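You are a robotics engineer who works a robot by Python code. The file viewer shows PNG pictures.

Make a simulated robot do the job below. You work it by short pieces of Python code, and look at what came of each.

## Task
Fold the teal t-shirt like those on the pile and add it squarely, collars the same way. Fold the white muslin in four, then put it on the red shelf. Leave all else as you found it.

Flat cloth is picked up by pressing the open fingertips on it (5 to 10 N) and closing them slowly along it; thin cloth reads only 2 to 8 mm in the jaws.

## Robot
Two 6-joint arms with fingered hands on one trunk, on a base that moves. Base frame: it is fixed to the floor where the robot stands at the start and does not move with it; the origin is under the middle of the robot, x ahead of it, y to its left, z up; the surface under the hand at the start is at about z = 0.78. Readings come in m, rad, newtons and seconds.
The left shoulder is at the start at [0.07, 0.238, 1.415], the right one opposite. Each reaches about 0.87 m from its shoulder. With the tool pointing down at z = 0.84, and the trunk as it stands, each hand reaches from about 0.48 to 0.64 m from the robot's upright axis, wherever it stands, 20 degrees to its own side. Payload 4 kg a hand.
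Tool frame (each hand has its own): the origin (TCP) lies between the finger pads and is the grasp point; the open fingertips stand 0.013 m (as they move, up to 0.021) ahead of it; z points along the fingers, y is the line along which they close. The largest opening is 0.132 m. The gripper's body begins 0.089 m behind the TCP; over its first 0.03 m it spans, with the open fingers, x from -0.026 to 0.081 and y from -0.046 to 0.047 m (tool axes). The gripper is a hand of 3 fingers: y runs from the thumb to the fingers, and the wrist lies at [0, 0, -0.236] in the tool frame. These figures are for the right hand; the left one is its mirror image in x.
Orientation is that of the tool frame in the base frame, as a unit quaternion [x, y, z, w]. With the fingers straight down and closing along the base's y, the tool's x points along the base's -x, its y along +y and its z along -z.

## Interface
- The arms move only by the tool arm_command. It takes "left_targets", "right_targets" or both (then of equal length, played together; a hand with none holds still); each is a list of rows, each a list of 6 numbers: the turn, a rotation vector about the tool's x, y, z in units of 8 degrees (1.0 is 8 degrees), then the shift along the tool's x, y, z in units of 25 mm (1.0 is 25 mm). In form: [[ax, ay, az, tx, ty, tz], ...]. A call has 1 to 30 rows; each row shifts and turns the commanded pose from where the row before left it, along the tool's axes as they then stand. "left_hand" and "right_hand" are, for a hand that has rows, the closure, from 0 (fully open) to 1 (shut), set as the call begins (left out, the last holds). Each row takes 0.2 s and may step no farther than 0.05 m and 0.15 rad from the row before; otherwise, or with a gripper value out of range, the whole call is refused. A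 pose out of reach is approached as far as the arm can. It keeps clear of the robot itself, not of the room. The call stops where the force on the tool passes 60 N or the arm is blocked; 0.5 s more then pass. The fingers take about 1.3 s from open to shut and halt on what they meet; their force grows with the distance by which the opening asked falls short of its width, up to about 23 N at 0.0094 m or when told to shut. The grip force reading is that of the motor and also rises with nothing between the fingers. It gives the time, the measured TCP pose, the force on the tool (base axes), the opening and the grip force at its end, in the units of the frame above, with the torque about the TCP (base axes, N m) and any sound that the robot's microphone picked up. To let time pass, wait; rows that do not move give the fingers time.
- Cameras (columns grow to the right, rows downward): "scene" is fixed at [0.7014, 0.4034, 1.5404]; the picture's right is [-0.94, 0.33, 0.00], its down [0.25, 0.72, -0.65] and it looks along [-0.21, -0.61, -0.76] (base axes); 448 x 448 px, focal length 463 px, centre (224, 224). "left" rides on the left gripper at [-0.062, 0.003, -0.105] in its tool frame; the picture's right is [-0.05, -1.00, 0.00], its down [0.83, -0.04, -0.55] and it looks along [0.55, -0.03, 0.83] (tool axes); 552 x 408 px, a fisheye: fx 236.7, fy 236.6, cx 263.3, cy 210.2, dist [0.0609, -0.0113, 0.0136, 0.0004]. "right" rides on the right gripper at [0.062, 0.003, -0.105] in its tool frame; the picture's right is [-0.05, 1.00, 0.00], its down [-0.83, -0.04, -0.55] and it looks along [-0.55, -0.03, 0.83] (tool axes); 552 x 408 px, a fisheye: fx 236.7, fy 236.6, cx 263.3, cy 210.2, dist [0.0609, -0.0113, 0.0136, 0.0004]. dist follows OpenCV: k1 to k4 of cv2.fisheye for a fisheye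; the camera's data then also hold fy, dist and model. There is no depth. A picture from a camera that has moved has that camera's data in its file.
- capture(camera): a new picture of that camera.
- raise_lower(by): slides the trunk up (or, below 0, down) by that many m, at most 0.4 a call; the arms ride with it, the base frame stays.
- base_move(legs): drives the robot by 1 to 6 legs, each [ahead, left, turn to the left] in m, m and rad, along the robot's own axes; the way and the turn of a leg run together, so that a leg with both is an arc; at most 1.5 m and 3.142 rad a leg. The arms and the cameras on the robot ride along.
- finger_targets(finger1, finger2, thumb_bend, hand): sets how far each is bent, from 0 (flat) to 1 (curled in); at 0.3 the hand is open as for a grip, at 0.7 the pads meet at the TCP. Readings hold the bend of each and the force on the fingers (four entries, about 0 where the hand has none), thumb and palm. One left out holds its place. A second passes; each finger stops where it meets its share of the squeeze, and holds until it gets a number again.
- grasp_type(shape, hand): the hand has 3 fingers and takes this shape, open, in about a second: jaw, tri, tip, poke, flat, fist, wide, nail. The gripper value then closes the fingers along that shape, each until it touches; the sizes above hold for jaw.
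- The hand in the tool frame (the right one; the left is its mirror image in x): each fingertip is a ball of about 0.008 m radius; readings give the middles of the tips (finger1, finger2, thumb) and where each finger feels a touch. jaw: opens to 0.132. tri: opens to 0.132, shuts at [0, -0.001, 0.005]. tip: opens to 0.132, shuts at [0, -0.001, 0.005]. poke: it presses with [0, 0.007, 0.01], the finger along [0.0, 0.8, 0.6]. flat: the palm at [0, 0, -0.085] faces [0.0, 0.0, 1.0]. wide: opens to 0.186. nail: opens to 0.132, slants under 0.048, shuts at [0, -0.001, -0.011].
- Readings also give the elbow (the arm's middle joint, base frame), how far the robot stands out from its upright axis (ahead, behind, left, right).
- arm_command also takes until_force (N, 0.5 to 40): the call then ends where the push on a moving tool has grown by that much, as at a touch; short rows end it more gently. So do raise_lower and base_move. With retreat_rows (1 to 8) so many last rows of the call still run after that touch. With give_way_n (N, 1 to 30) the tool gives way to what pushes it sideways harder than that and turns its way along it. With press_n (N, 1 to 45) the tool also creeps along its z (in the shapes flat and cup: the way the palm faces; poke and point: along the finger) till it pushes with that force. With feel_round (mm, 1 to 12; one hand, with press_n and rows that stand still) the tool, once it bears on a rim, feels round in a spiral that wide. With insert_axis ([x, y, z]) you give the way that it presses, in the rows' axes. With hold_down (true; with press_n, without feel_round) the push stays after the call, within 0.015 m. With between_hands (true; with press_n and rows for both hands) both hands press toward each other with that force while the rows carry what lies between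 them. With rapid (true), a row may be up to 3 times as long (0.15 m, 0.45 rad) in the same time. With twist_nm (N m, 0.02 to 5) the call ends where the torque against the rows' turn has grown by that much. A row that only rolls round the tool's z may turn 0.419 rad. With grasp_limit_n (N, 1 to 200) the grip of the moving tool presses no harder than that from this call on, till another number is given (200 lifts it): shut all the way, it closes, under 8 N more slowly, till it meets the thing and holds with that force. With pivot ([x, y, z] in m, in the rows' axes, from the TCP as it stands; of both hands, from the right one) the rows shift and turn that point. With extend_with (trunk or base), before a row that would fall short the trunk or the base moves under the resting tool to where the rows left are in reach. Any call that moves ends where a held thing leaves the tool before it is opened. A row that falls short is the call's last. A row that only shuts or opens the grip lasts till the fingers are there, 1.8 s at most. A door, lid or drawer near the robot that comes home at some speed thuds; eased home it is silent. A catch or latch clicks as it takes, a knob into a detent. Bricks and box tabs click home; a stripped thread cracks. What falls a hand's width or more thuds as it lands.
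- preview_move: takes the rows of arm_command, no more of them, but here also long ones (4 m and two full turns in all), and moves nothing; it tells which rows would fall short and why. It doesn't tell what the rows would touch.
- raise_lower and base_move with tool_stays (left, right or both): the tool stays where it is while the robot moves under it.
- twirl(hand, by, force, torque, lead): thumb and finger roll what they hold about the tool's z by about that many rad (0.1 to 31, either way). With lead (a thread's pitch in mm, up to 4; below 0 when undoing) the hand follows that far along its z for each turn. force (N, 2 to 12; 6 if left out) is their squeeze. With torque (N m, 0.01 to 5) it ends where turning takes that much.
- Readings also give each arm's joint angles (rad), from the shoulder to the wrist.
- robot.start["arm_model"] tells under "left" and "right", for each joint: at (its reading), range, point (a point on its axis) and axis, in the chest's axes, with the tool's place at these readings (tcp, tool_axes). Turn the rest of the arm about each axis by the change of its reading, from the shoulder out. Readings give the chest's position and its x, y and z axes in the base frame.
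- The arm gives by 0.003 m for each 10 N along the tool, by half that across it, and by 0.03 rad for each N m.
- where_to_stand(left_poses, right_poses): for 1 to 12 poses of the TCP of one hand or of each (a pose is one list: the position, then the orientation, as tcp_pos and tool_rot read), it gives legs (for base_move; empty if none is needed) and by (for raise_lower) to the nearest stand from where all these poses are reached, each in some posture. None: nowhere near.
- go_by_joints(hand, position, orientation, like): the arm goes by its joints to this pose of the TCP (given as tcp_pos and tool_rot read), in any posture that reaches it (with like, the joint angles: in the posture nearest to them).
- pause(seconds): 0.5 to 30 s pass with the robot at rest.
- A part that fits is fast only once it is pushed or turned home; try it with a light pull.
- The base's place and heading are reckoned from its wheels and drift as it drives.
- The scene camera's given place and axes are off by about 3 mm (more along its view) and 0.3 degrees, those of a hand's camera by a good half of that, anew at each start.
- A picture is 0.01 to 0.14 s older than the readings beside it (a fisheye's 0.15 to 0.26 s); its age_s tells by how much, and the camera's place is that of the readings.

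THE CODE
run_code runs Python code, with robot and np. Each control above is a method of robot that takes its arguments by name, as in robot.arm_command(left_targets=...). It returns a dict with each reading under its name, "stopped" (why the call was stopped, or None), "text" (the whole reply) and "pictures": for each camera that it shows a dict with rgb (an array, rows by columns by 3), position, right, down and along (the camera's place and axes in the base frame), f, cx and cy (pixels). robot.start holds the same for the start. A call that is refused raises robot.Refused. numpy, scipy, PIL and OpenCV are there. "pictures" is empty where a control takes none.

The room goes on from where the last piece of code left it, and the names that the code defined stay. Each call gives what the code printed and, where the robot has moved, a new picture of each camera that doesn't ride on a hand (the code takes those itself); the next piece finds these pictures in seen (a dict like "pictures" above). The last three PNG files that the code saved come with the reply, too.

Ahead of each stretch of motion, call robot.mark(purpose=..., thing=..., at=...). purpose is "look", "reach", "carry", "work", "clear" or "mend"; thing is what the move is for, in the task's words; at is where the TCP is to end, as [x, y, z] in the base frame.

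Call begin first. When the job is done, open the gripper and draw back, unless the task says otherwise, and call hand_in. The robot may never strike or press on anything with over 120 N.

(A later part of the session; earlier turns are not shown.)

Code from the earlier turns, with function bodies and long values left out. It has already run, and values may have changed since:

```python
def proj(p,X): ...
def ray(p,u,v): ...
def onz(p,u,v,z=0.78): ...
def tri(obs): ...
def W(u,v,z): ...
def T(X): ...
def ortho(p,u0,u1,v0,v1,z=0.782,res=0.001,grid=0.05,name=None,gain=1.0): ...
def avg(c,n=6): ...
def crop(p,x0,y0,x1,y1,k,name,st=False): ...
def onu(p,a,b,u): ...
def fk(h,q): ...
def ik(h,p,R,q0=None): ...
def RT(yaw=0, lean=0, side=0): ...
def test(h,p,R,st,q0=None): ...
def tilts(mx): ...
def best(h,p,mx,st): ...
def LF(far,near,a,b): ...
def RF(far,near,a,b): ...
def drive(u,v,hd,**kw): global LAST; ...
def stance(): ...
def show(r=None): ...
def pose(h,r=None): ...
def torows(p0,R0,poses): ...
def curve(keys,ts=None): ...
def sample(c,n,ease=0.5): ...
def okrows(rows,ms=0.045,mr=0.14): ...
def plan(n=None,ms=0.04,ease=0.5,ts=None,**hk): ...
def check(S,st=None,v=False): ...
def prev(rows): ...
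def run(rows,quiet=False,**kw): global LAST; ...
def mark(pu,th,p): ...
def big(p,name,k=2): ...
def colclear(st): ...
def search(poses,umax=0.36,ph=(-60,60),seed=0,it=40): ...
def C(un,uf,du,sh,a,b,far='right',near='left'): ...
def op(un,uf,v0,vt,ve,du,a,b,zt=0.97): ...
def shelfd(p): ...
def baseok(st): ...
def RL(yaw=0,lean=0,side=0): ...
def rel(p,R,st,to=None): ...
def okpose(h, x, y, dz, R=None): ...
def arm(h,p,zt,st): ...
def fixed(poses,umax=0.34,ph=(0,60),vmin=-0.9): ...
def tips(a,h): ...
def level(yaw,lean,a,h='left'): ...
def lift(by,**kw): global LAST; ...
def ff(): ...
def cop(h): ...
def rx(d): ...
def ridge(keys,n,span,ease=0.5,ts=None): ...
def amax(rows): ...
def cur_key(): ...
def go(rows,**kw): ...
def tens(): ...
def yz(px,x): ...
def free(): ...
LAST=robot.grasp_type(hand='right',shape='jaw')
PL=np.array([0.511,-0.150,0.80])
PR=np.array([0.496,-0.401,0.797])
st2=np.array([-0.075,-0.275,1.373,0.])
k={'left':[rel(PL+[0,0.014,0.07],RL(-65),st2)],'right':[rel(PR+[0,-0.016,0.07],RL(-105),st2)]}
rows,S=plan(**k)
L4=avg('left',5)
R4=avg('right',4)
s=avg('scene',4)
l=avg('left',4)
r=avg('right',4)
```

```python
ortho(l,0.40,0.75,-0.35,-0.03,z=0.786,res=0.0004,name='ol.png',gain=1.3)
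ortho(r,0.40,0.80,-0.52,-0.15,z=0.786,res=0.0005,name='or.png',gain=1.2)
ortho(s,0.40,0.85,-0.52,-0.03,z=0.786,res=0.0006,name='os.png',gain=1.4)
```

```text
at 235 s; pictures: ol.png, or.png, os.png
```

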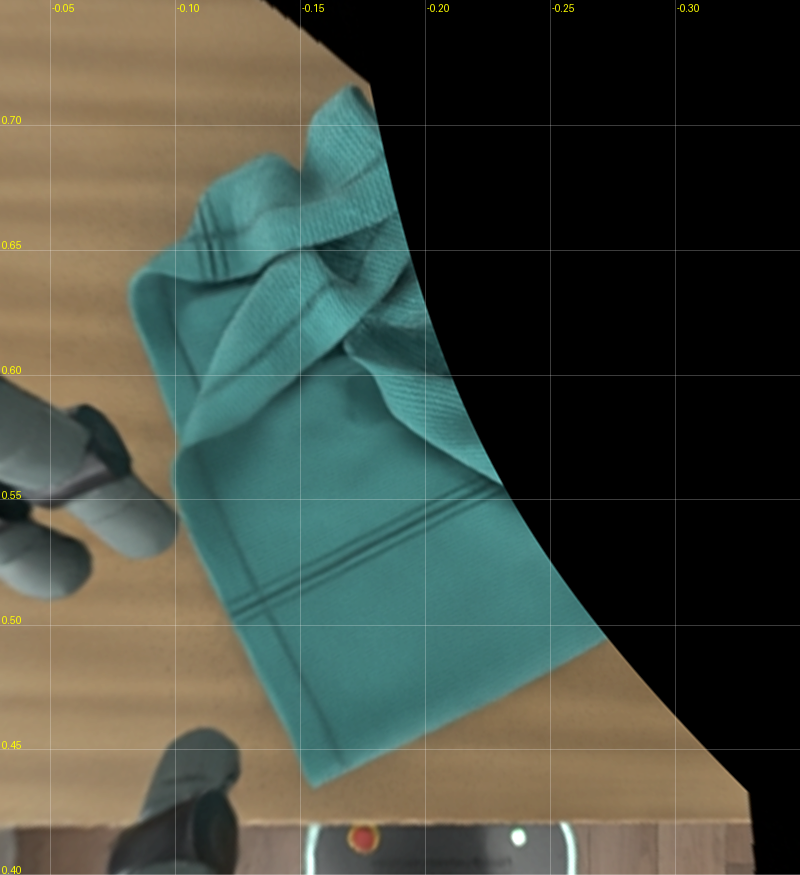

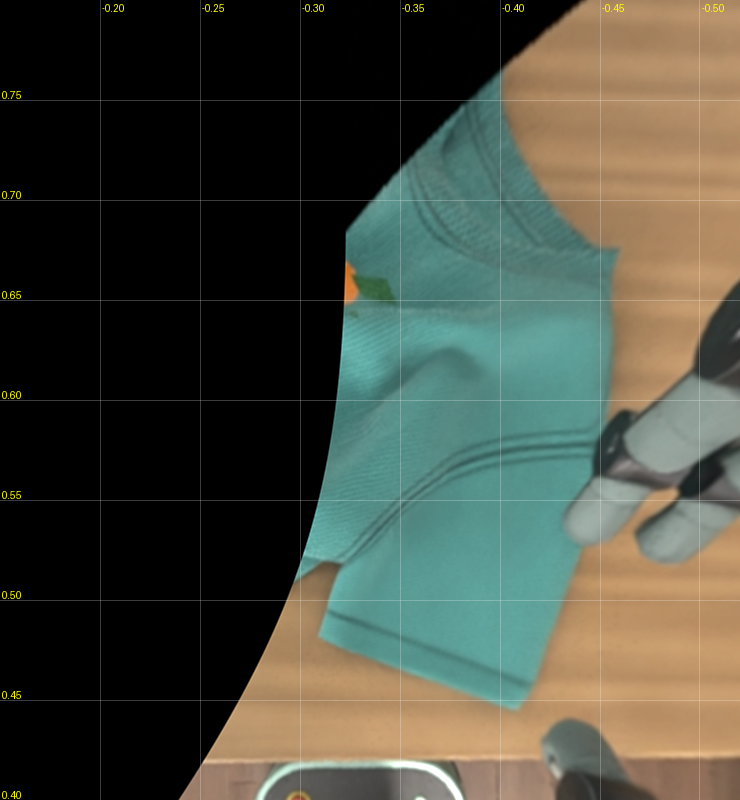

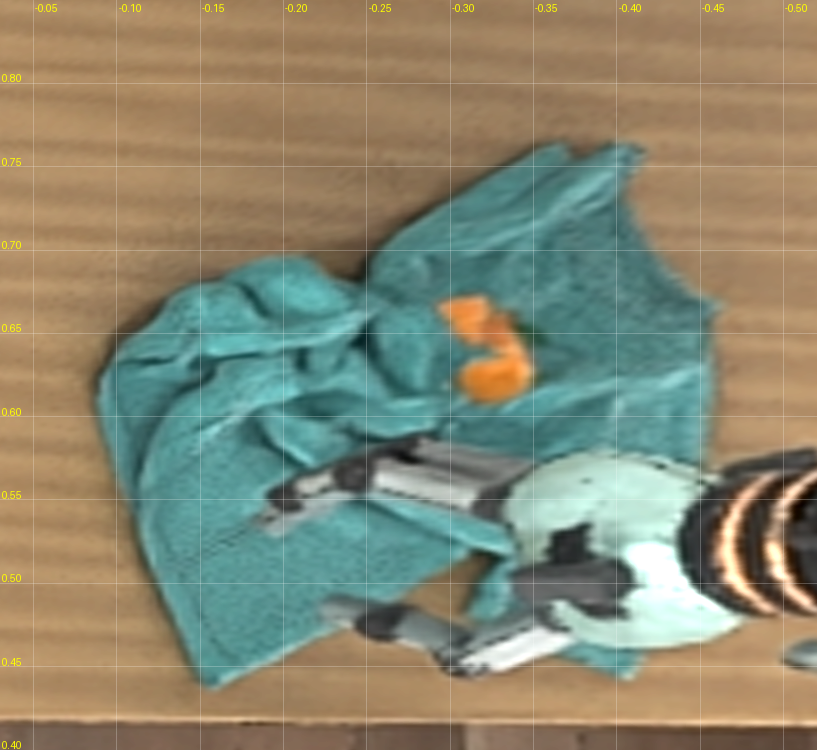

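```python
ff()
pL=np.array([0.516,-0.148,0.803]); pR=np.array([0.496,-0.401,0.803])
rows,S=plan(ms=0.02,left=[(pL+[0,0,0.025],RL(-63)),(pL,RL(-63))],right=[(pR+[0,0,0.025],RL(-107)),(pR,RL(-107))])
check(S)
mark('reach','teal t-shirt',pL)
go(rows,left_hand=0.7,right_hand=0.62); ff()
l=avg('left',3); r=avg('right',3); big(l,'l.png'); big(r,'r.png')
```

```text
left fingers [0.1, 0.1, 0.0, 0.0, 0.0, 0.1] tips [[-0.0115, 0.0276, 0.0056], [0.0118, 0.0281, 0.0055], [0.0, -0.0282, 0.0042]] tipz [0.8645 0.8646 0.8659]
  right fingers [0.0, 0.1, 0.0, 0.0, 0.1, 0.0] tips [[0.0123, 0.0324, 0.0046], [-0.0121, 0.0317, 0.005], [0.0002, -0.0344, 0.0041]] tipz [0.8616 0.8613 0.8625]
left n 5 min margin -0.001 reach 0.007 q1 -0.20 q5 1.54 shelf wrist 0.391 elbow 0.686
right n 5 min margin 0.006 reach 0.025 q1 -0.20 q5 1.58 shelf wrist 0.376 elbow 0.680
t 237.5 stopped None stance [-0.0744 -0.276   1.373   0.3109]
  left [ 0.5141 -0.1457  0.8044] F [-0.4, 0.5, -0.3] w 0.0394 g 0.1 q [ 0.69 -0.19  0.    0.62 -0.15 -1.32  0.62]
  right [ 0.4956 -0.4011  0.8033] F [1.1, -0.2, 1.1] w 0.0499 g 0.1 q [ 0.58 -0.2   0.    0.8  -0.17 -1.39  0.44]
  left fingers [0.1, 0.0, 0.1, 0.1, 0.0, 0.1] tips [[-0.0115, 0.0276, 0.0056], [0.0118, 0.0281, 0.0055], [0.0, -0.0282, 0.0042]] tipz [0.7987 0.7989 0.8002]
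  right fingers [0.0, 0.0, 0.0, 0.1, 0.0, 0.0] tips [[0.0123, 0.0324, 0.0046], [-0.0121, 0.0317, 0.005], [0.0002, -0.0344, 0.0041]] tipz [0.7987 0.7983 0.7992]
at 238 s; pictures: scene, l.png, r.png
```

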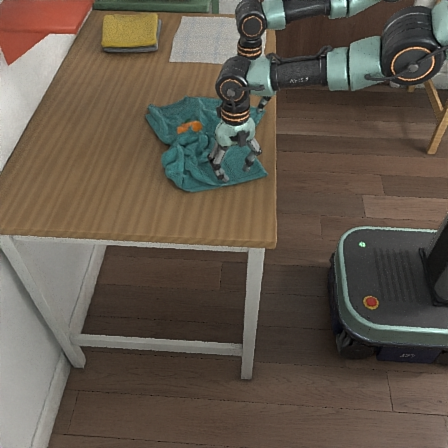

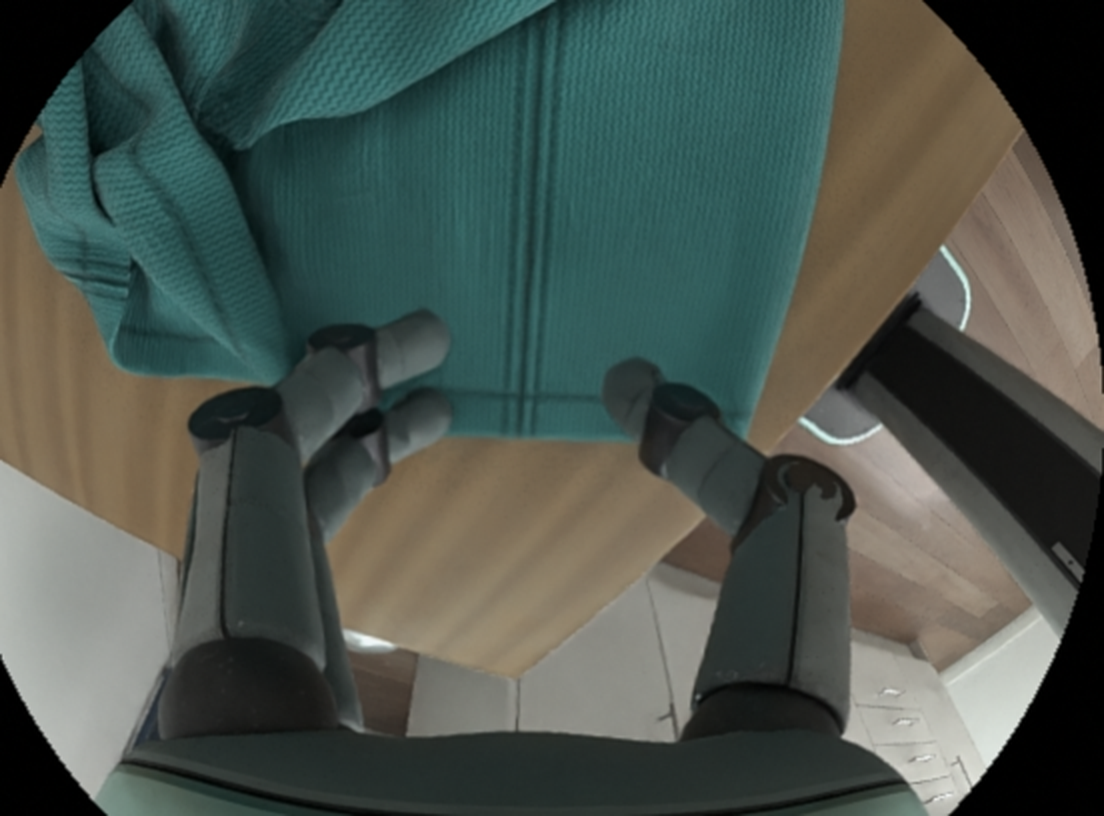

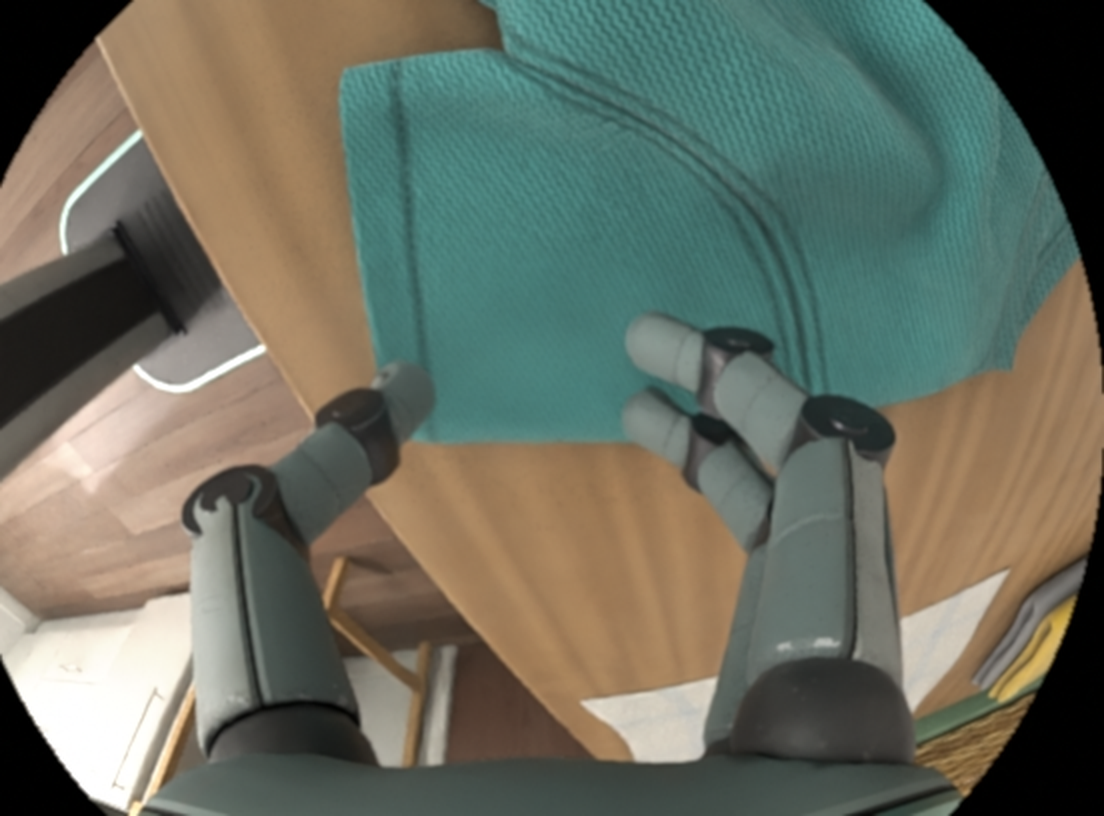

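```python
mark('work','teal t-shirt',(0.515,-0.147,0.796))
def pinch_step(hands,c,f,n=3,**kw):
    global LAST
    a={h+'_targets':[[0]*6]*n for h in hands}
    for h in hands: a[h+'_hand']=c[h] if isinstance(c,dict) else c
    LAST=robot.arm_command(press_n=f,**a,**kw); show(); ff()
pinch_step(['left','right'],{'left':0.7,'right':0.62},3,n=6,grasp_limit_n=14)
pinch_step(['left','right'],{'left':0.8,'right':0.75},3,n=3)
l=avg('left',3); r=avg('right',3); big(l,'l.png'); big(r,'r.png')
```

```text
t 239.1 stopped None stance [-0.0744 -0.276   1.3731  0.3109]
  left [ 0.5152 -0.1461  0.7969] F [-0.3, 0.0, 2.6] w 0.0394 g 0.1 q [ 0.72 -0.18  0.    0.55 -0.15 -1.27  0.63]
  right [ 0.4955 -0.4013  0.8003] F [0.9, -0.4, 1.2] w 0.0499 g 0.0 q [ 0.58 -0.2   0.    0.79 -0.17 -1.38  0.44]
  left fingers [0.0, 0.1, 0.0, 0.0, 0.0, 0.1] tips [[-0.0115, 0.0276, 0.0056], [0.0118, 0.0281, 0.0055], [0.0, -0.0282, 0.0042]] tipz [0.7913 0.7914 0.7927]
  right fingers [0.0, 0.1, 0.0, 0.0, 0.0, 0.0] tips [[0.0123, 0.0324, 0.0046], [-0.0121, 0.0317, 0.005], [0.0002, -0.0344, 0.0041]] tipz [0.7957 0.7953 0.7962]
t 241.1 stopped None stance [-0.0744 -0.276   1.373   0.3109]
  left [ 0.5153 -0.1461  0.7955] F [-0.4, 1.1, 3.9] w 0.0174 g 0.8 q [ 0.73 -0.18  0.    0.52 -0.14 -1.26  0.63]
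  right [ 0.4958 -0.4015  0.7982] F [1.1, -0.3, 1.0] w 0.0332 g 0.1 q [ 0.59 -0.19  0.    0.77 -0.17 -1.37  0.44]
  left fingers [0.1, 0.0, 0.0, 0.0, 0.0, 0.0] tips [[-0.0123, 0.0136, 0.0041], [0.012, 0.0144, 0.0038], [0.0002, -0.015, 0.0036]] tipz [0.7914 0.7917 0.7919]
  right fingers [0.0, 0.1, 0.1, 0.0, 0.0, 0.2] tips [[0.0125, 0.0246, 0.0045], [-0.012, 0.0239, 0.0051], [0.0001, -0.0256, 0.004]] tipz [0.7937 0.7931 0.7942]
at 241 s; pictures: scene, l.png, r.png
```

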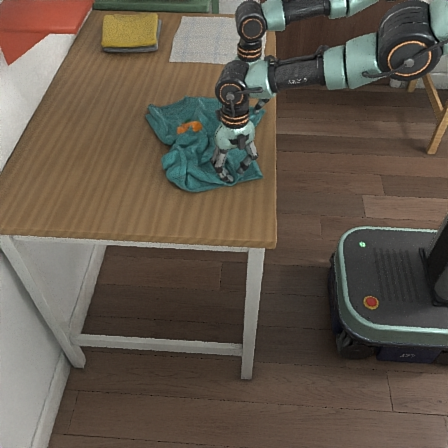

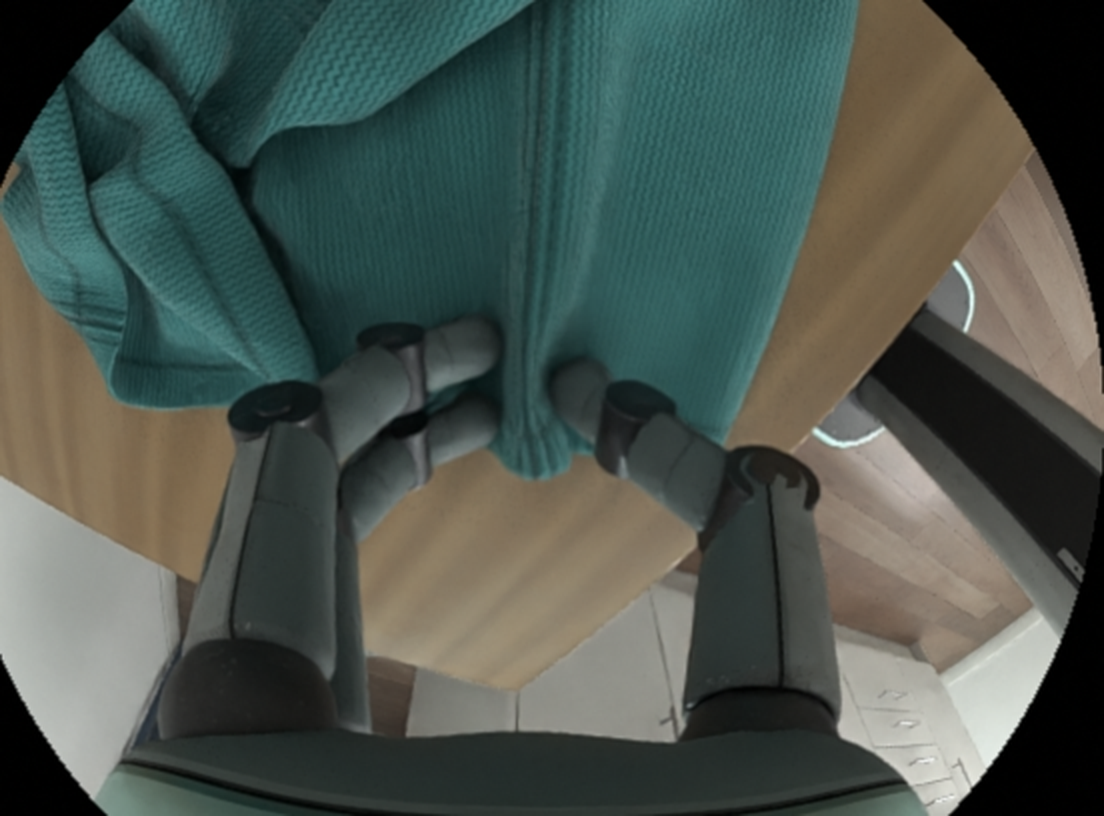

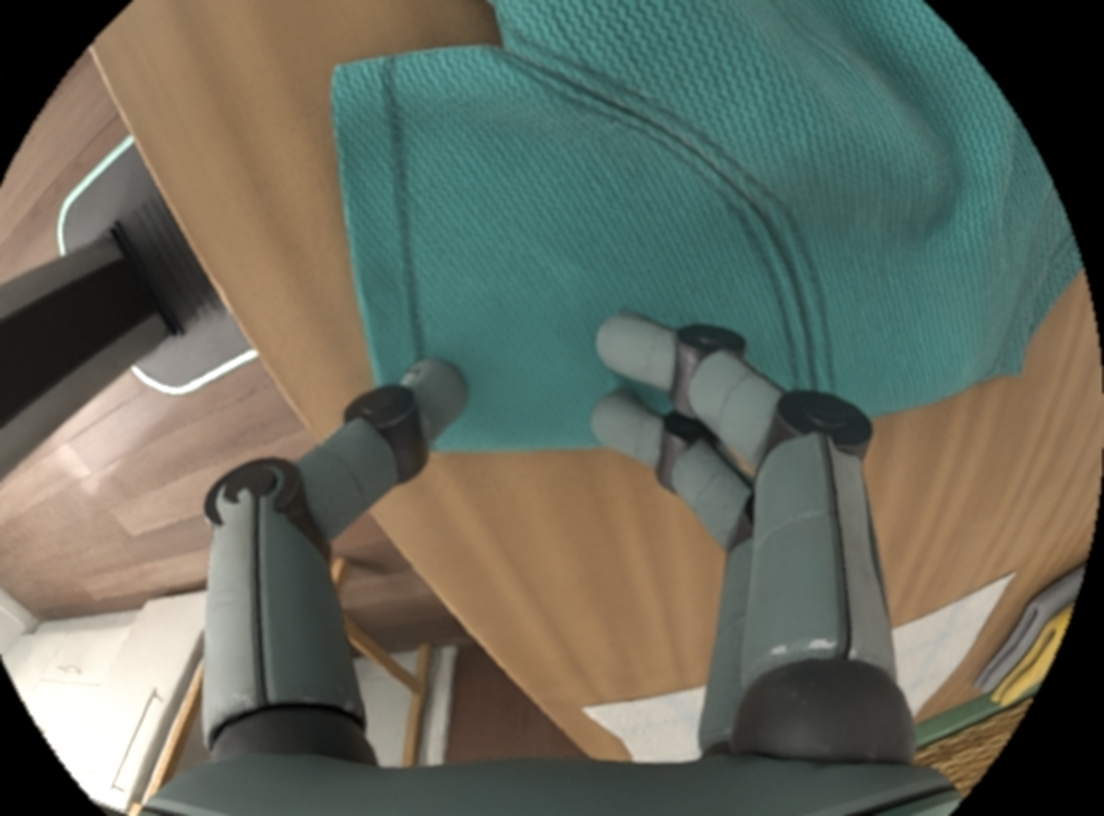

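```python
ortho(l,0.40,0.75,-0.35,-0.03,z=0.784,res=0.0004,name='ol.png',gain=1.3)
s=avg('scene',4); crop(s,140,90,280,200,7,'s.png',10)
```

```text
at 241 s; pictures: ol.png, s.png
```

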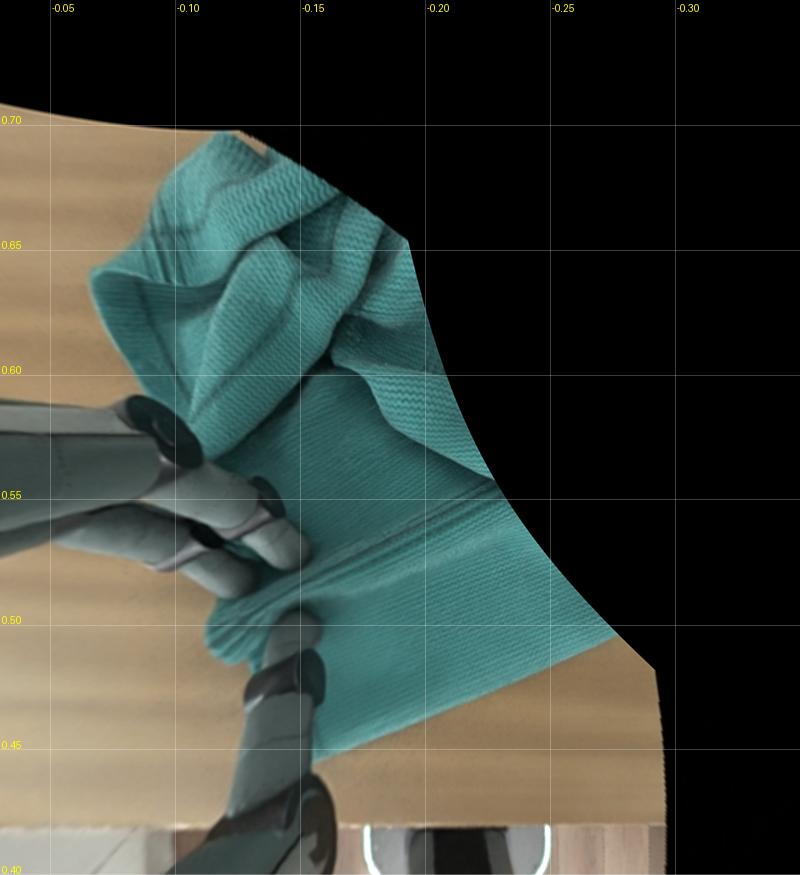

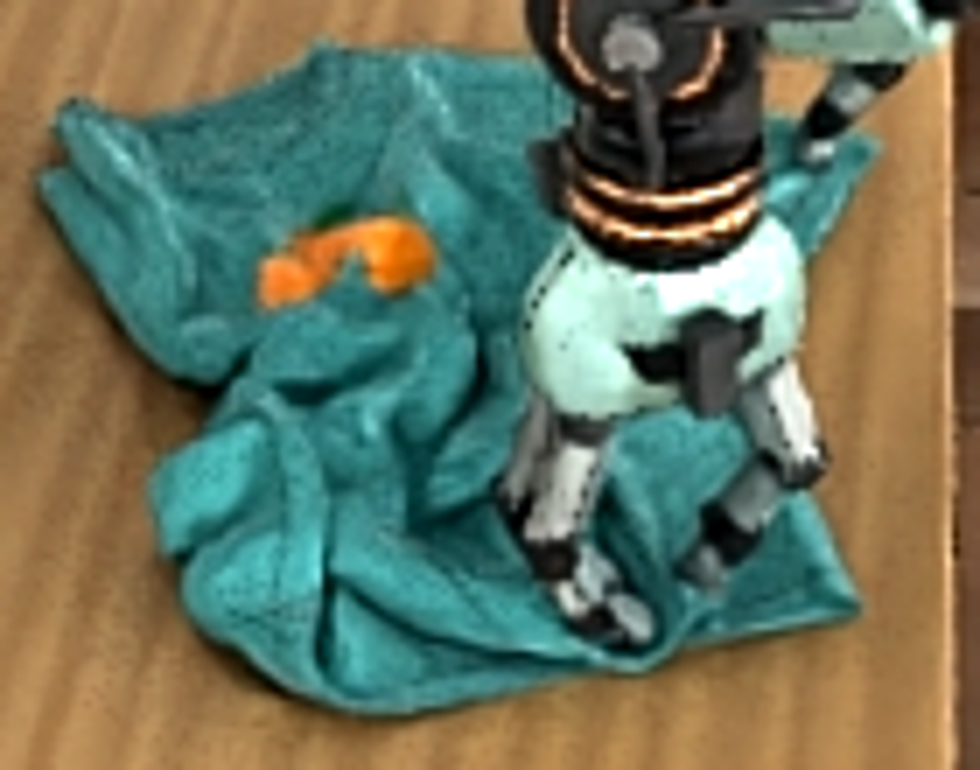

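```python
LAST=robot.arm_command(left_targets=[[0]*6]*3,right_targets=[[0]*6]*3,left_hand=1.0,right_hand=0.62); show(); ff()
pinch_step(['right'],0.62,6.5,n=4)
for c in (0.72,0.82): pinch_step(['right'],c,6.5,n=2)
l=avg('left',3); r=avg('right',3); big(l,'l.png'); big(r,'r.png')
```

```text
t 242.5 stopped None stance [-0.0744 -0.276   1.373   0.3109]
  left [ 0.5152 -0.1462  0.7947] F [0.4, 0.6, 2.9] w 0.0096 g 14.4 q [ 0.73 -0.18  0.    0.52 -0.14 -1.26  0.63]
  right [ 0.4956 -0.401   0.7976] F [1.2, -0.7, 1.3] w 0.0502 g 0.1 q [ 0.59 -0.2   0.    0.77 -0.17 -1.37  0.44]
  left fingers [0.0, 0.0, 0.0, 0.0, 0.0, 0.1] tips [[-0.0121, 0.008, 0.0046], [0.0119, 0.0083, 0.0027], [0.0001, -0.0076, 0.0014]] tipz [0.7901 0.792  0.7933]
  right fingers [0.0, 0.1, 0.0, 0.0, 0.0, 0.1] tips [[0.0123, 0.0328, 0.0048], [-0.0122, 0.0329, 0.0049], [0.0002, -0.0339, 0.0047]] tipz [0.7927 0.7926 0.793 ]
t 243.8 stopped None stance [-0.0745 -0.276   1.373   0.3109]
  left [ 0.5144 -0.1458  0.7949] F [0.6, -0.2, 1.6] w 0.009 g 14.1 q [ 0.73 -0.18  0.    0.52 -0.14 -1.26  0.63]
  right [ 0.4963 -0.4011  0.7961] F [0.3, -0.1, 5.8] w 0.0493 g 0.1 q [ 0.59 -0.19  0.    0.75 -0.17 -1.36  0.45]
  left fingers [0.0, 0.0, 0.2, 0.0, 0.0, 0.0] tips [[-0.0121, 0.008, 0.0046], [0.0119, 0.0083, 0.0027], [0.0001, -0.0076, 0.0014]] tipz [0.7903 0.7922 0.7935]
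  right fingers [0.0, 0.0, 0.0, 0.1, 0.1, 0.1] tips [[0.0124, 0.0322, 0.0054], [-0.0123, 0.0314, 0.0049], [0.0002, -0.0339, 0.0047]] tipz [0.7907 0.7913 0.7913]
t 244.7 stopped None stance [-0.0744 -0.276   1.3729  0.3109]
  left [ 0.5148 -0.1457  0.7947] F [-0.3, 0.6, 2.2] w 0.009 g 14.2 q [ 0.73 -0.18  0.    0.52 -0.14 -1.26  0.63]
  right [ 0.4967 -0.4013  0.7941] F [1.2, -0.5, 2.8] w 0.0319 g 6.4 q [ 0.6  -0.19  0.    0.74 -0.17 -1.35  0.45]
  left fingers [0.0, 0.0, 0.1, 0.0, 0.0, 0.0] tips [[-0.0121, 0.008, 0.0046], [0.0119, 0.0083, 0.0027], [0.0001, -0.0076, 0.0014]] tipz [0.7901 0.792  0.7933]
  right fingers [0.0, 0.0, 0.0, 0.1, 0.0, 0.1] tips [[0.012, 0.0199, 0.0037], [-0.0114, 0.0208, 0.0029], [-0.0002, -0.0188, 0.0013]] tipz [0.7904 0.7912 0.7928]
t 245.7 stopped None stance [-0.0744 -0.276   1.373   0.3109]
  left [ 0.5145 -0.1456  0.7948] F [0.0, 0.3, 1.6] w 0.009 g 13.6 q [ 0.73 -0.18  0.    0.52 -0.14 -1.26  0.63]
  right [ 0.4966 -0.4015  0.7944] F [1.4, -0.5, 5.8] w 0.017 g 2.1 q [ 0.6  -0.19  0.    0.74 -0.16 -1.35  0.45]
  left fingers [0.0, 0.1, 0.0, 0.0, 0.1, 0.0] tips [[-0.0121, 0.008, 0.0046], [0.0119, 0.0083, 0.0027], [0.0001, -0.0076, 0.0014]] tipz [0.7902 0.7921 0.7934]
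  right fingers [0.0, 0.1, 0.1, 0.0, 0.1, 0.0] tips [[0.0123, 0.0137, 0.0029], [-0.0126, 0.0133, 0.0037], [-0.0004, -0.0131, 0.0019]] tipz [0.7915 0.7907 0.7925]
at 246 s; pictures: scene, l.png, r.png
```

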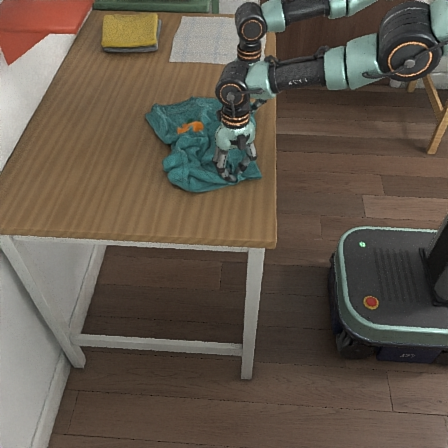

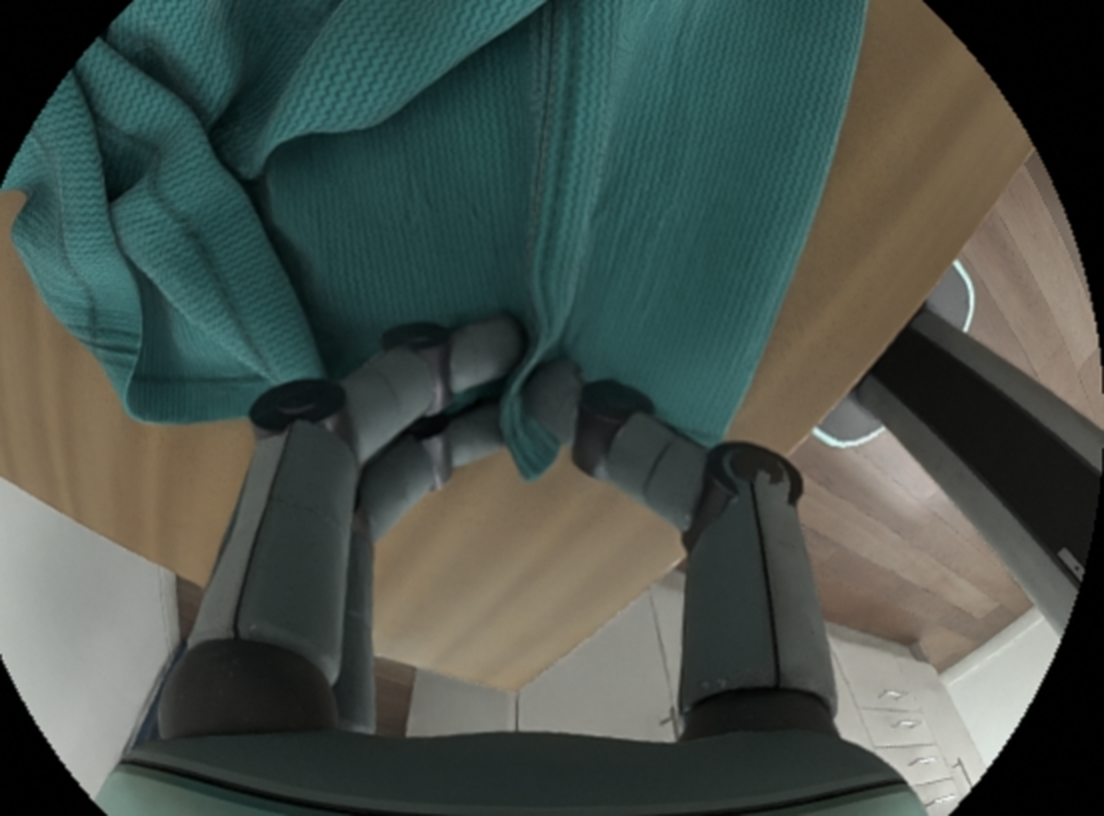

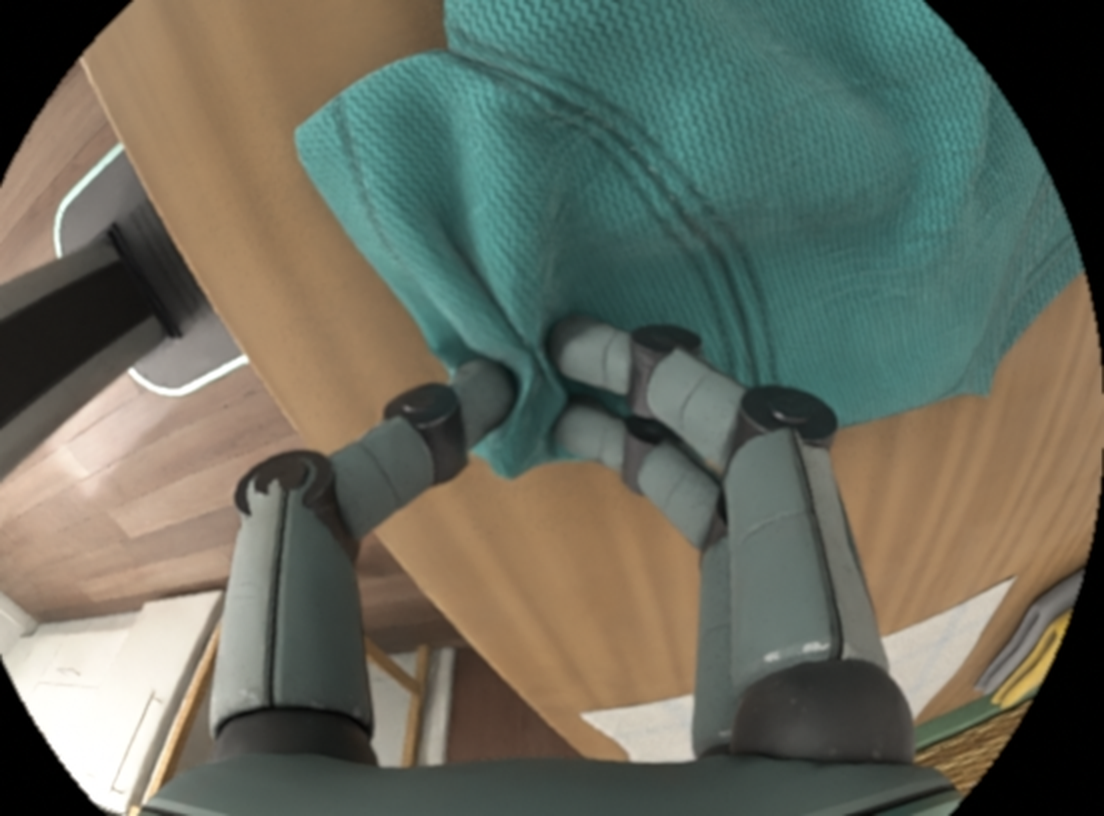

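```python
LAST=robot.arm_command(right_targets=[[0]*6]*3,right_hand=1.0); show()
pl,Rl=pose('left'); pr,Rr=pose('right')
rows,S=plan(ms=0.02,left=[(pl+[-0.004,0.004,0.06],Rl)],right=[(pr+[-0.002,-0.004,0.06],Rr)])
mark('work','teal t-shirt',pl+[0,0,0.06])
go(rows); ff()
l=avg('left',3); r=avg('right',3); big(l,'l.png'); big(r,'r.png')
s=avg('scene',4); crop(s,140,80,290,205,7,'s.png',10)
```

```text
t 247.1 stopped None stance [-0.0744 -0.276   1.3731  0.3109]
  left [ 0.5145 -0.1457  0.7948] F [0.1, 0.3, 1.7] w 0.009 g 13.9 q [ 0.73 -0.18  0.    0.52 -0.14 -1.26  0.63]
  right [ 0.4965 -0.4014  0.7941] F [1.4, -0.7, 5.4] w 0.0099 g 14.3 q [ 0.6  -0.19  0.    0.74 -0.16 -1.35  0.45]
t 249.2 stopped None stance [-0.0744 -0.276   1.373   0.3109]
  left [ 0.5112 -0.1413  0.8542] F [0.1, 0.6, -0.6] w 0.0087 g 13.8 q [ 0.6  -0.2   0.    0.93 -0.17 -1.54  0.58]
  right [ 0.4936 -0.4053  0.8514] F [1.0, -0.6, 1.1] w 0.0093 g 14.3 q [ 0.52 -0.21  0.    1.04 -0.18 -1.58  0.4 ]
  left fingers [0.0, 0.0, 0.0, 0.0, 0.0, 0.0] tips [[-0.0121, 0.008, 0.0046], [0.0118, 0.0078, 0.0033], [0.0001, -0.0076, 0.0014]] tipz [0.8496 0.8509 0.8528]
  right fingers [0.0, 0.0, 0.0, 0.0, 0.1, 0.0] tips [[0.0123, 0.0084, 0.0035], [-0.012, 0.0085, 0.0036], [-0.0001, -0.0085, 0.0017]] tipz [0.8478 0.8478 0.8497]
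at 249 s; pictures: scene, l.png, r.png, s.png
```

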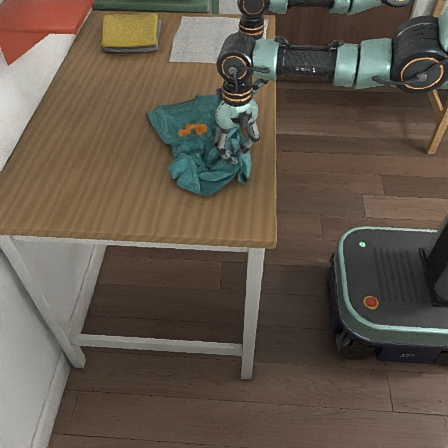

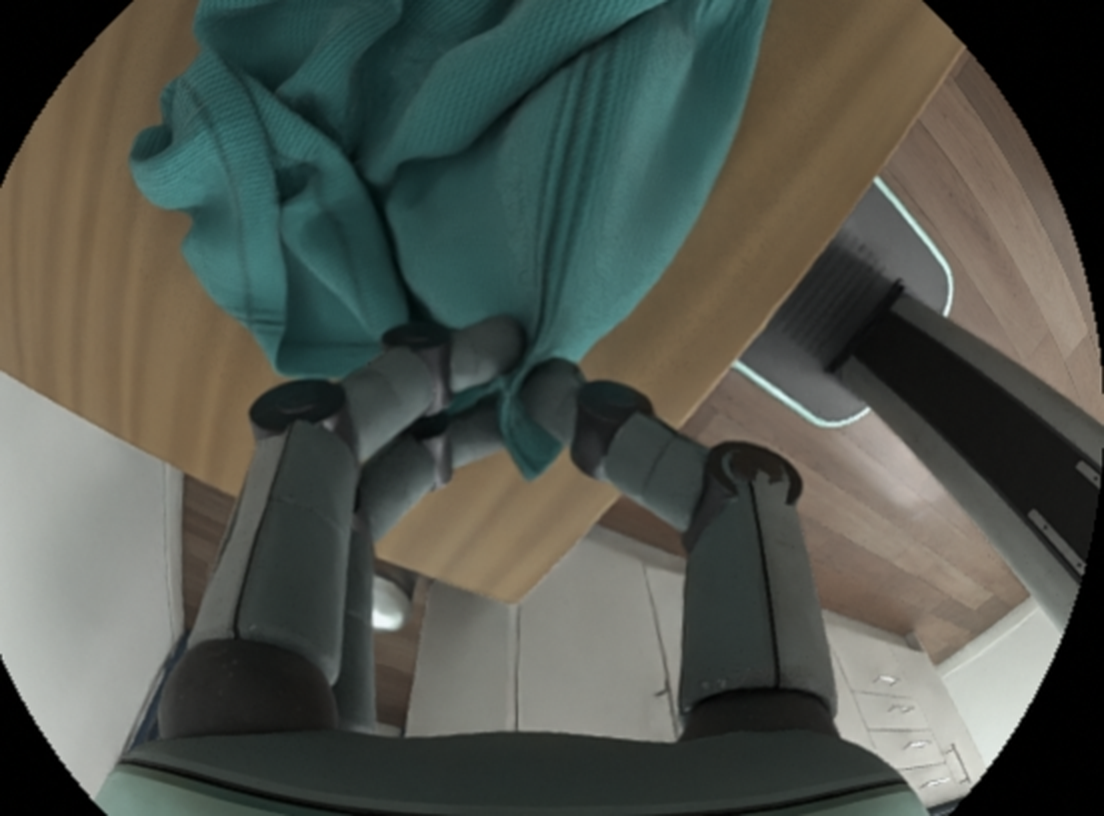

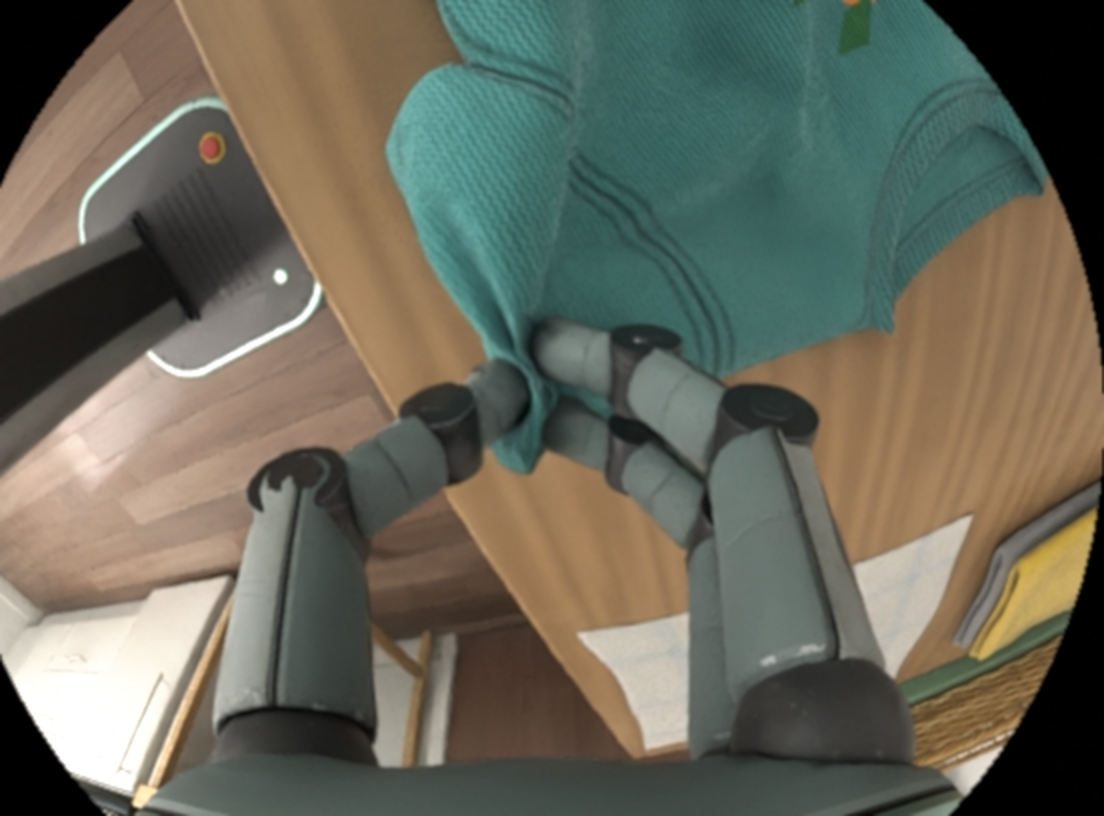

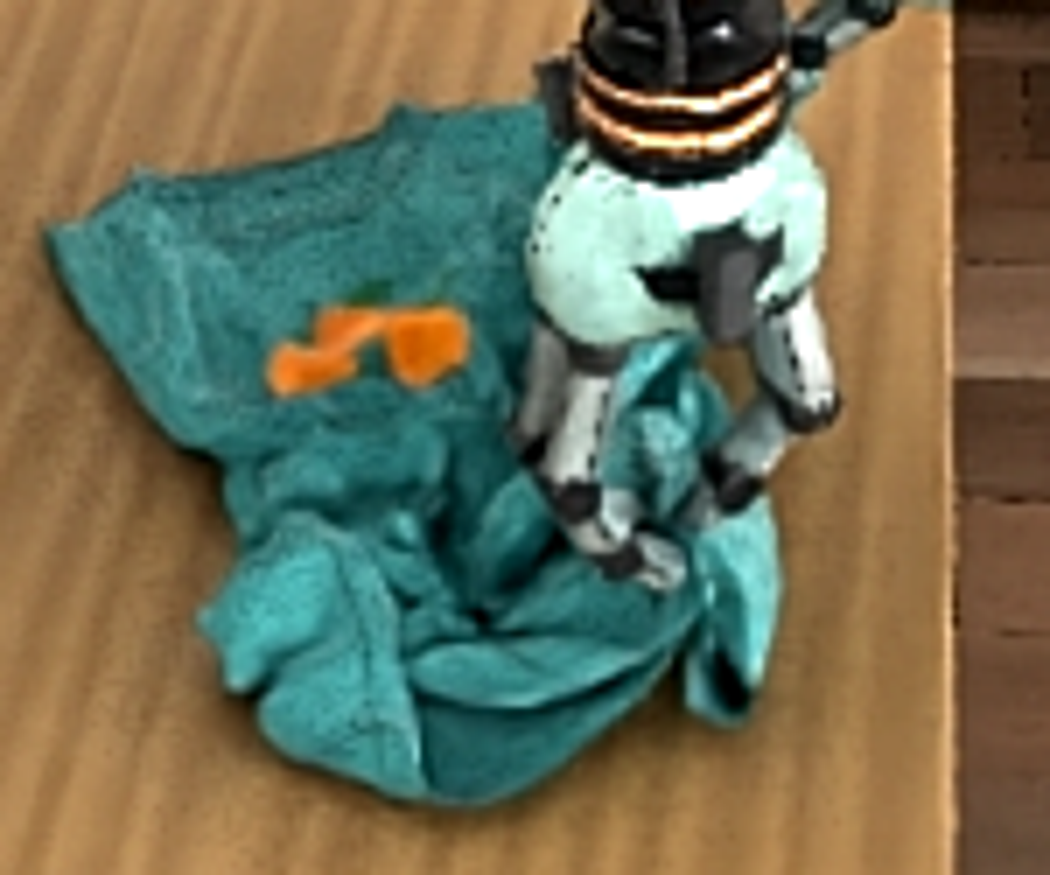

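```python
l_a=l
pl,Rl=pose('left'); pr,Rr=pose('right')
mark('mend','teal t-shirt',pl+[-0.01,0,-0.015])
rows,S=plan(n=5,left=[(pl+[-0.012,0.0,-0.015],Rl)],right=[(pr+[-0.012,0,-0.012],Rr)])
go(rows,left_hand=0.55,right_hand=0.55); ff()
l=avg('left',3); r=avg('right',3); big(l,'l.png'); big(r,'r.png')
s=avg('scene',4); crop(s,140,80,290,205,7,'s.png',10)
```

```text
t 250.6 stopped None stance [-0.0744 -0.276   1.373   0.3109]
  left [ 0.4989 -0.1416  0.8393] F [-0.2, 0.5, -0.3] w 0.0592 g 0.1 q [ 0.56 -0.2   0.    0.95 -0.17 -1.52  0.58]
  right [ 0.4813 -0.4055  0.8404] F [1.2, -0.5, 1.6] w 0.058 g 0.0 q [ 0.48 -0.22  0.    1.08 -0.19 -1.57  0.4 ]
  left fingers [0.0, 0.1, 0.0, 0.0, 0.0, 0.1] tips [[-0.0126, 0.0384, 0.0048], [0.0113, 0.0372, 0.0063], [0.0004, -0.0387, 0.0038]] tipz [0.8344 0.833  0.8356]
  right fingers [0.1, 0.0, 0.0, 0.0, 0.1, 0.0] tips [[0.0115, 0.0373, 0.0066], [-0.0116, 0.0368, 0.0048], [-0.0005, -0.0371, 0.0037]] tipz [0.8337 0.8356 0.8367]
at 251 s; pictures: scene, l.png, r.png, s.png
```

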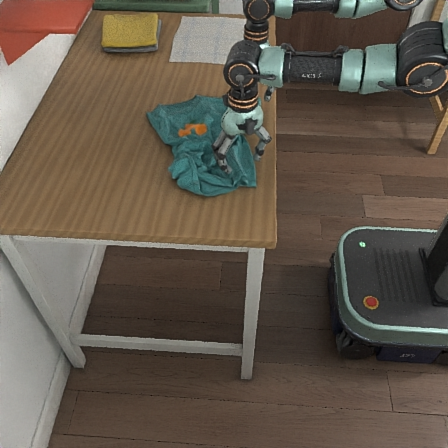

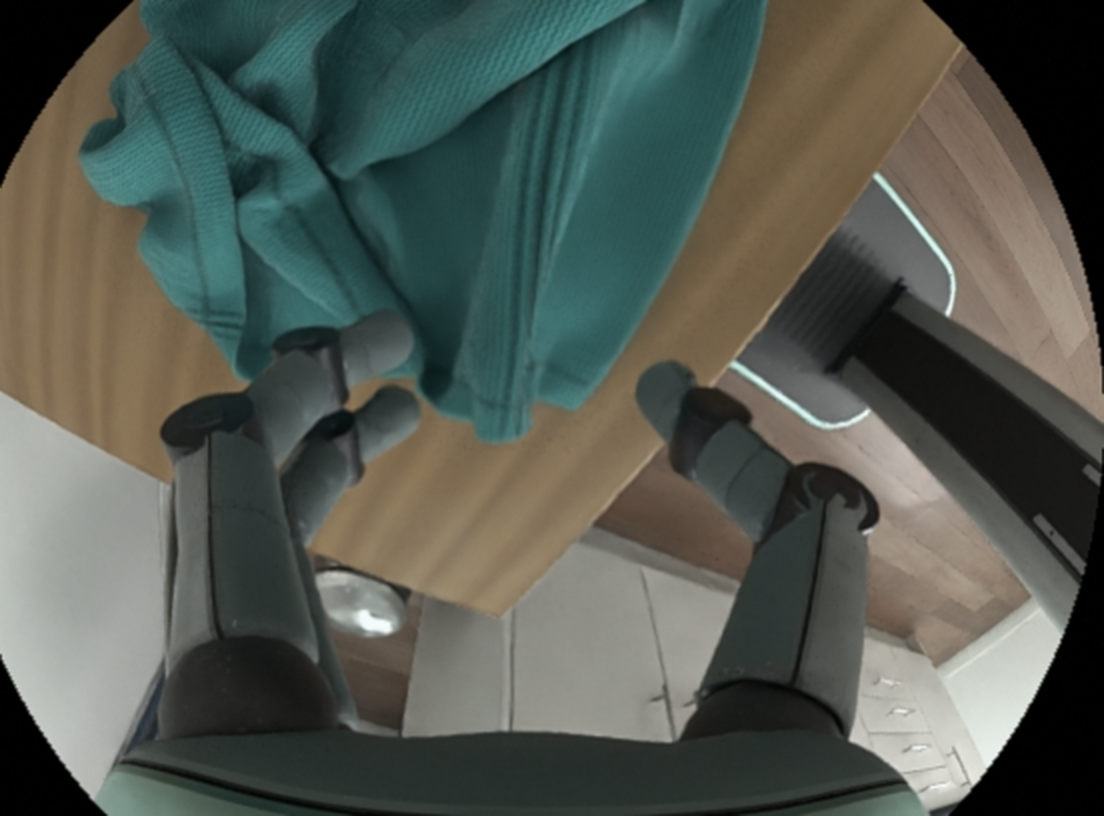

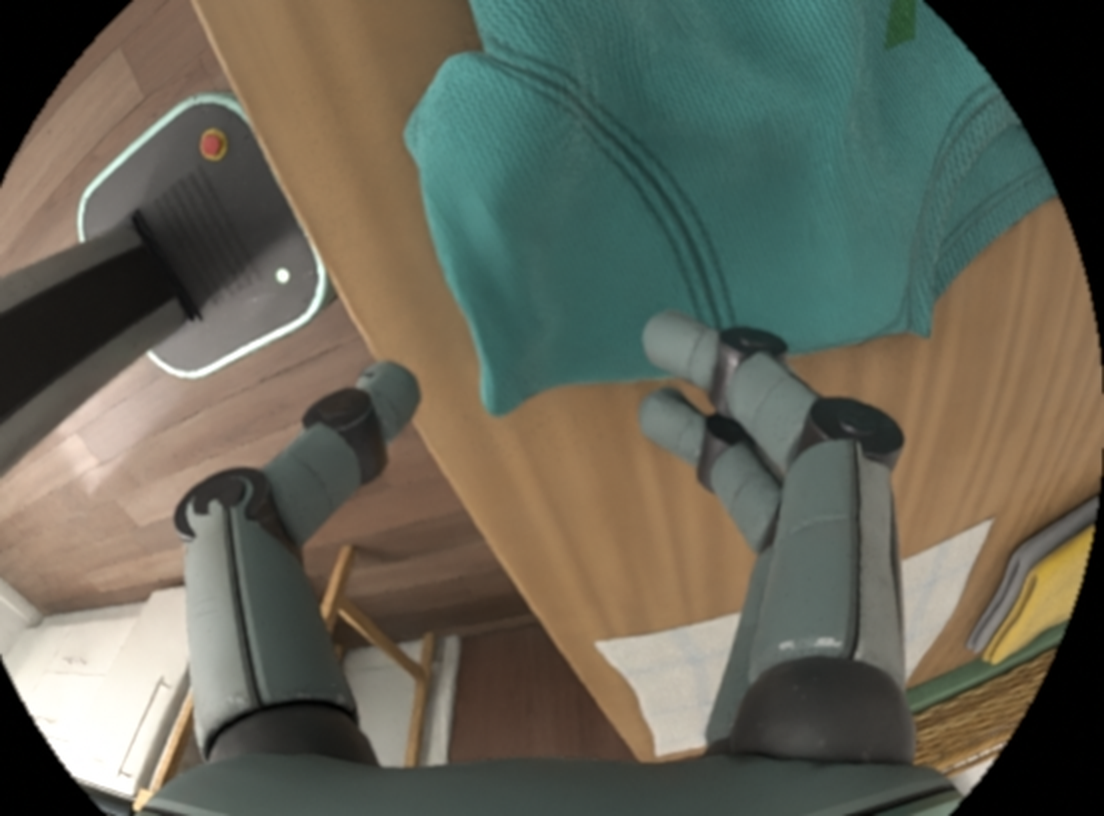

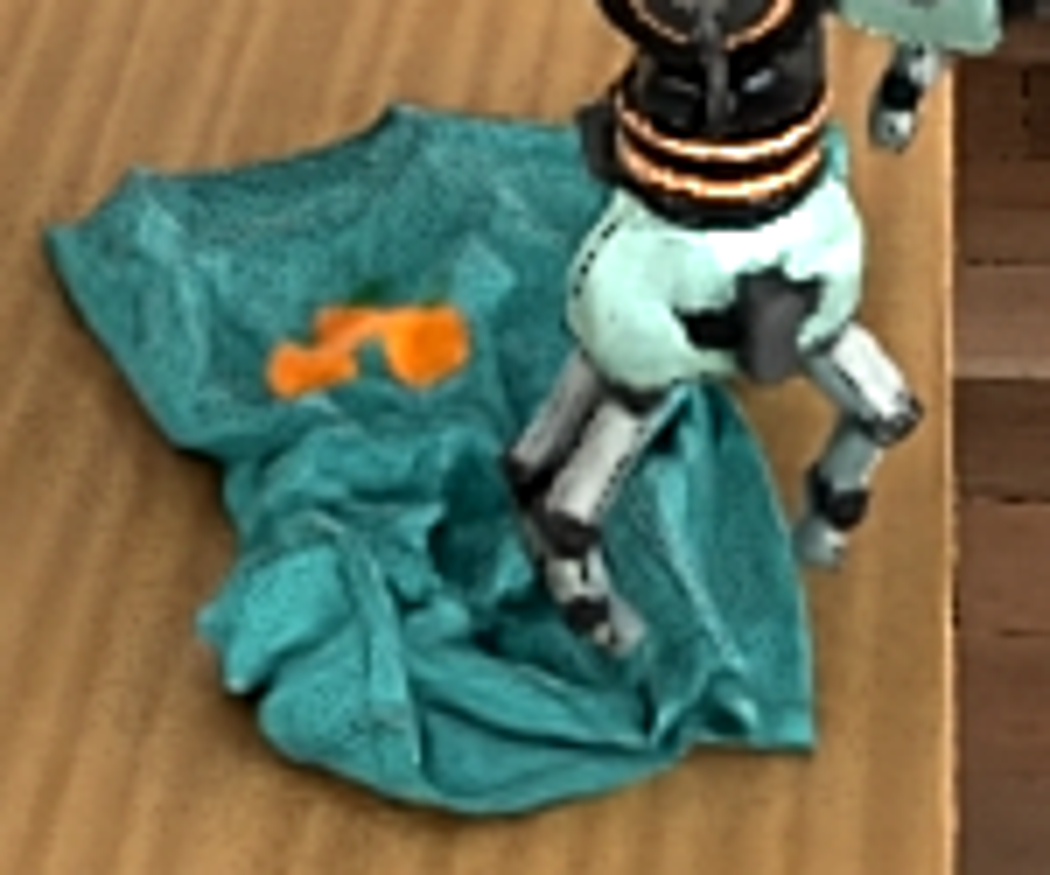

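```python
crop(l,30,60,190,210,6,'l.png',10)
crop(s,160,150,240,205,12,'s.png',5)
ortho(s,0.42,0.82,-0.50,-0.05,z=0.788,res=0.0005,name='os.png',gain=1.4)
l_b=l; s_b=s; r_b=r
```

```text
at 251 s; pictures: l.png, s.png, os.png
```

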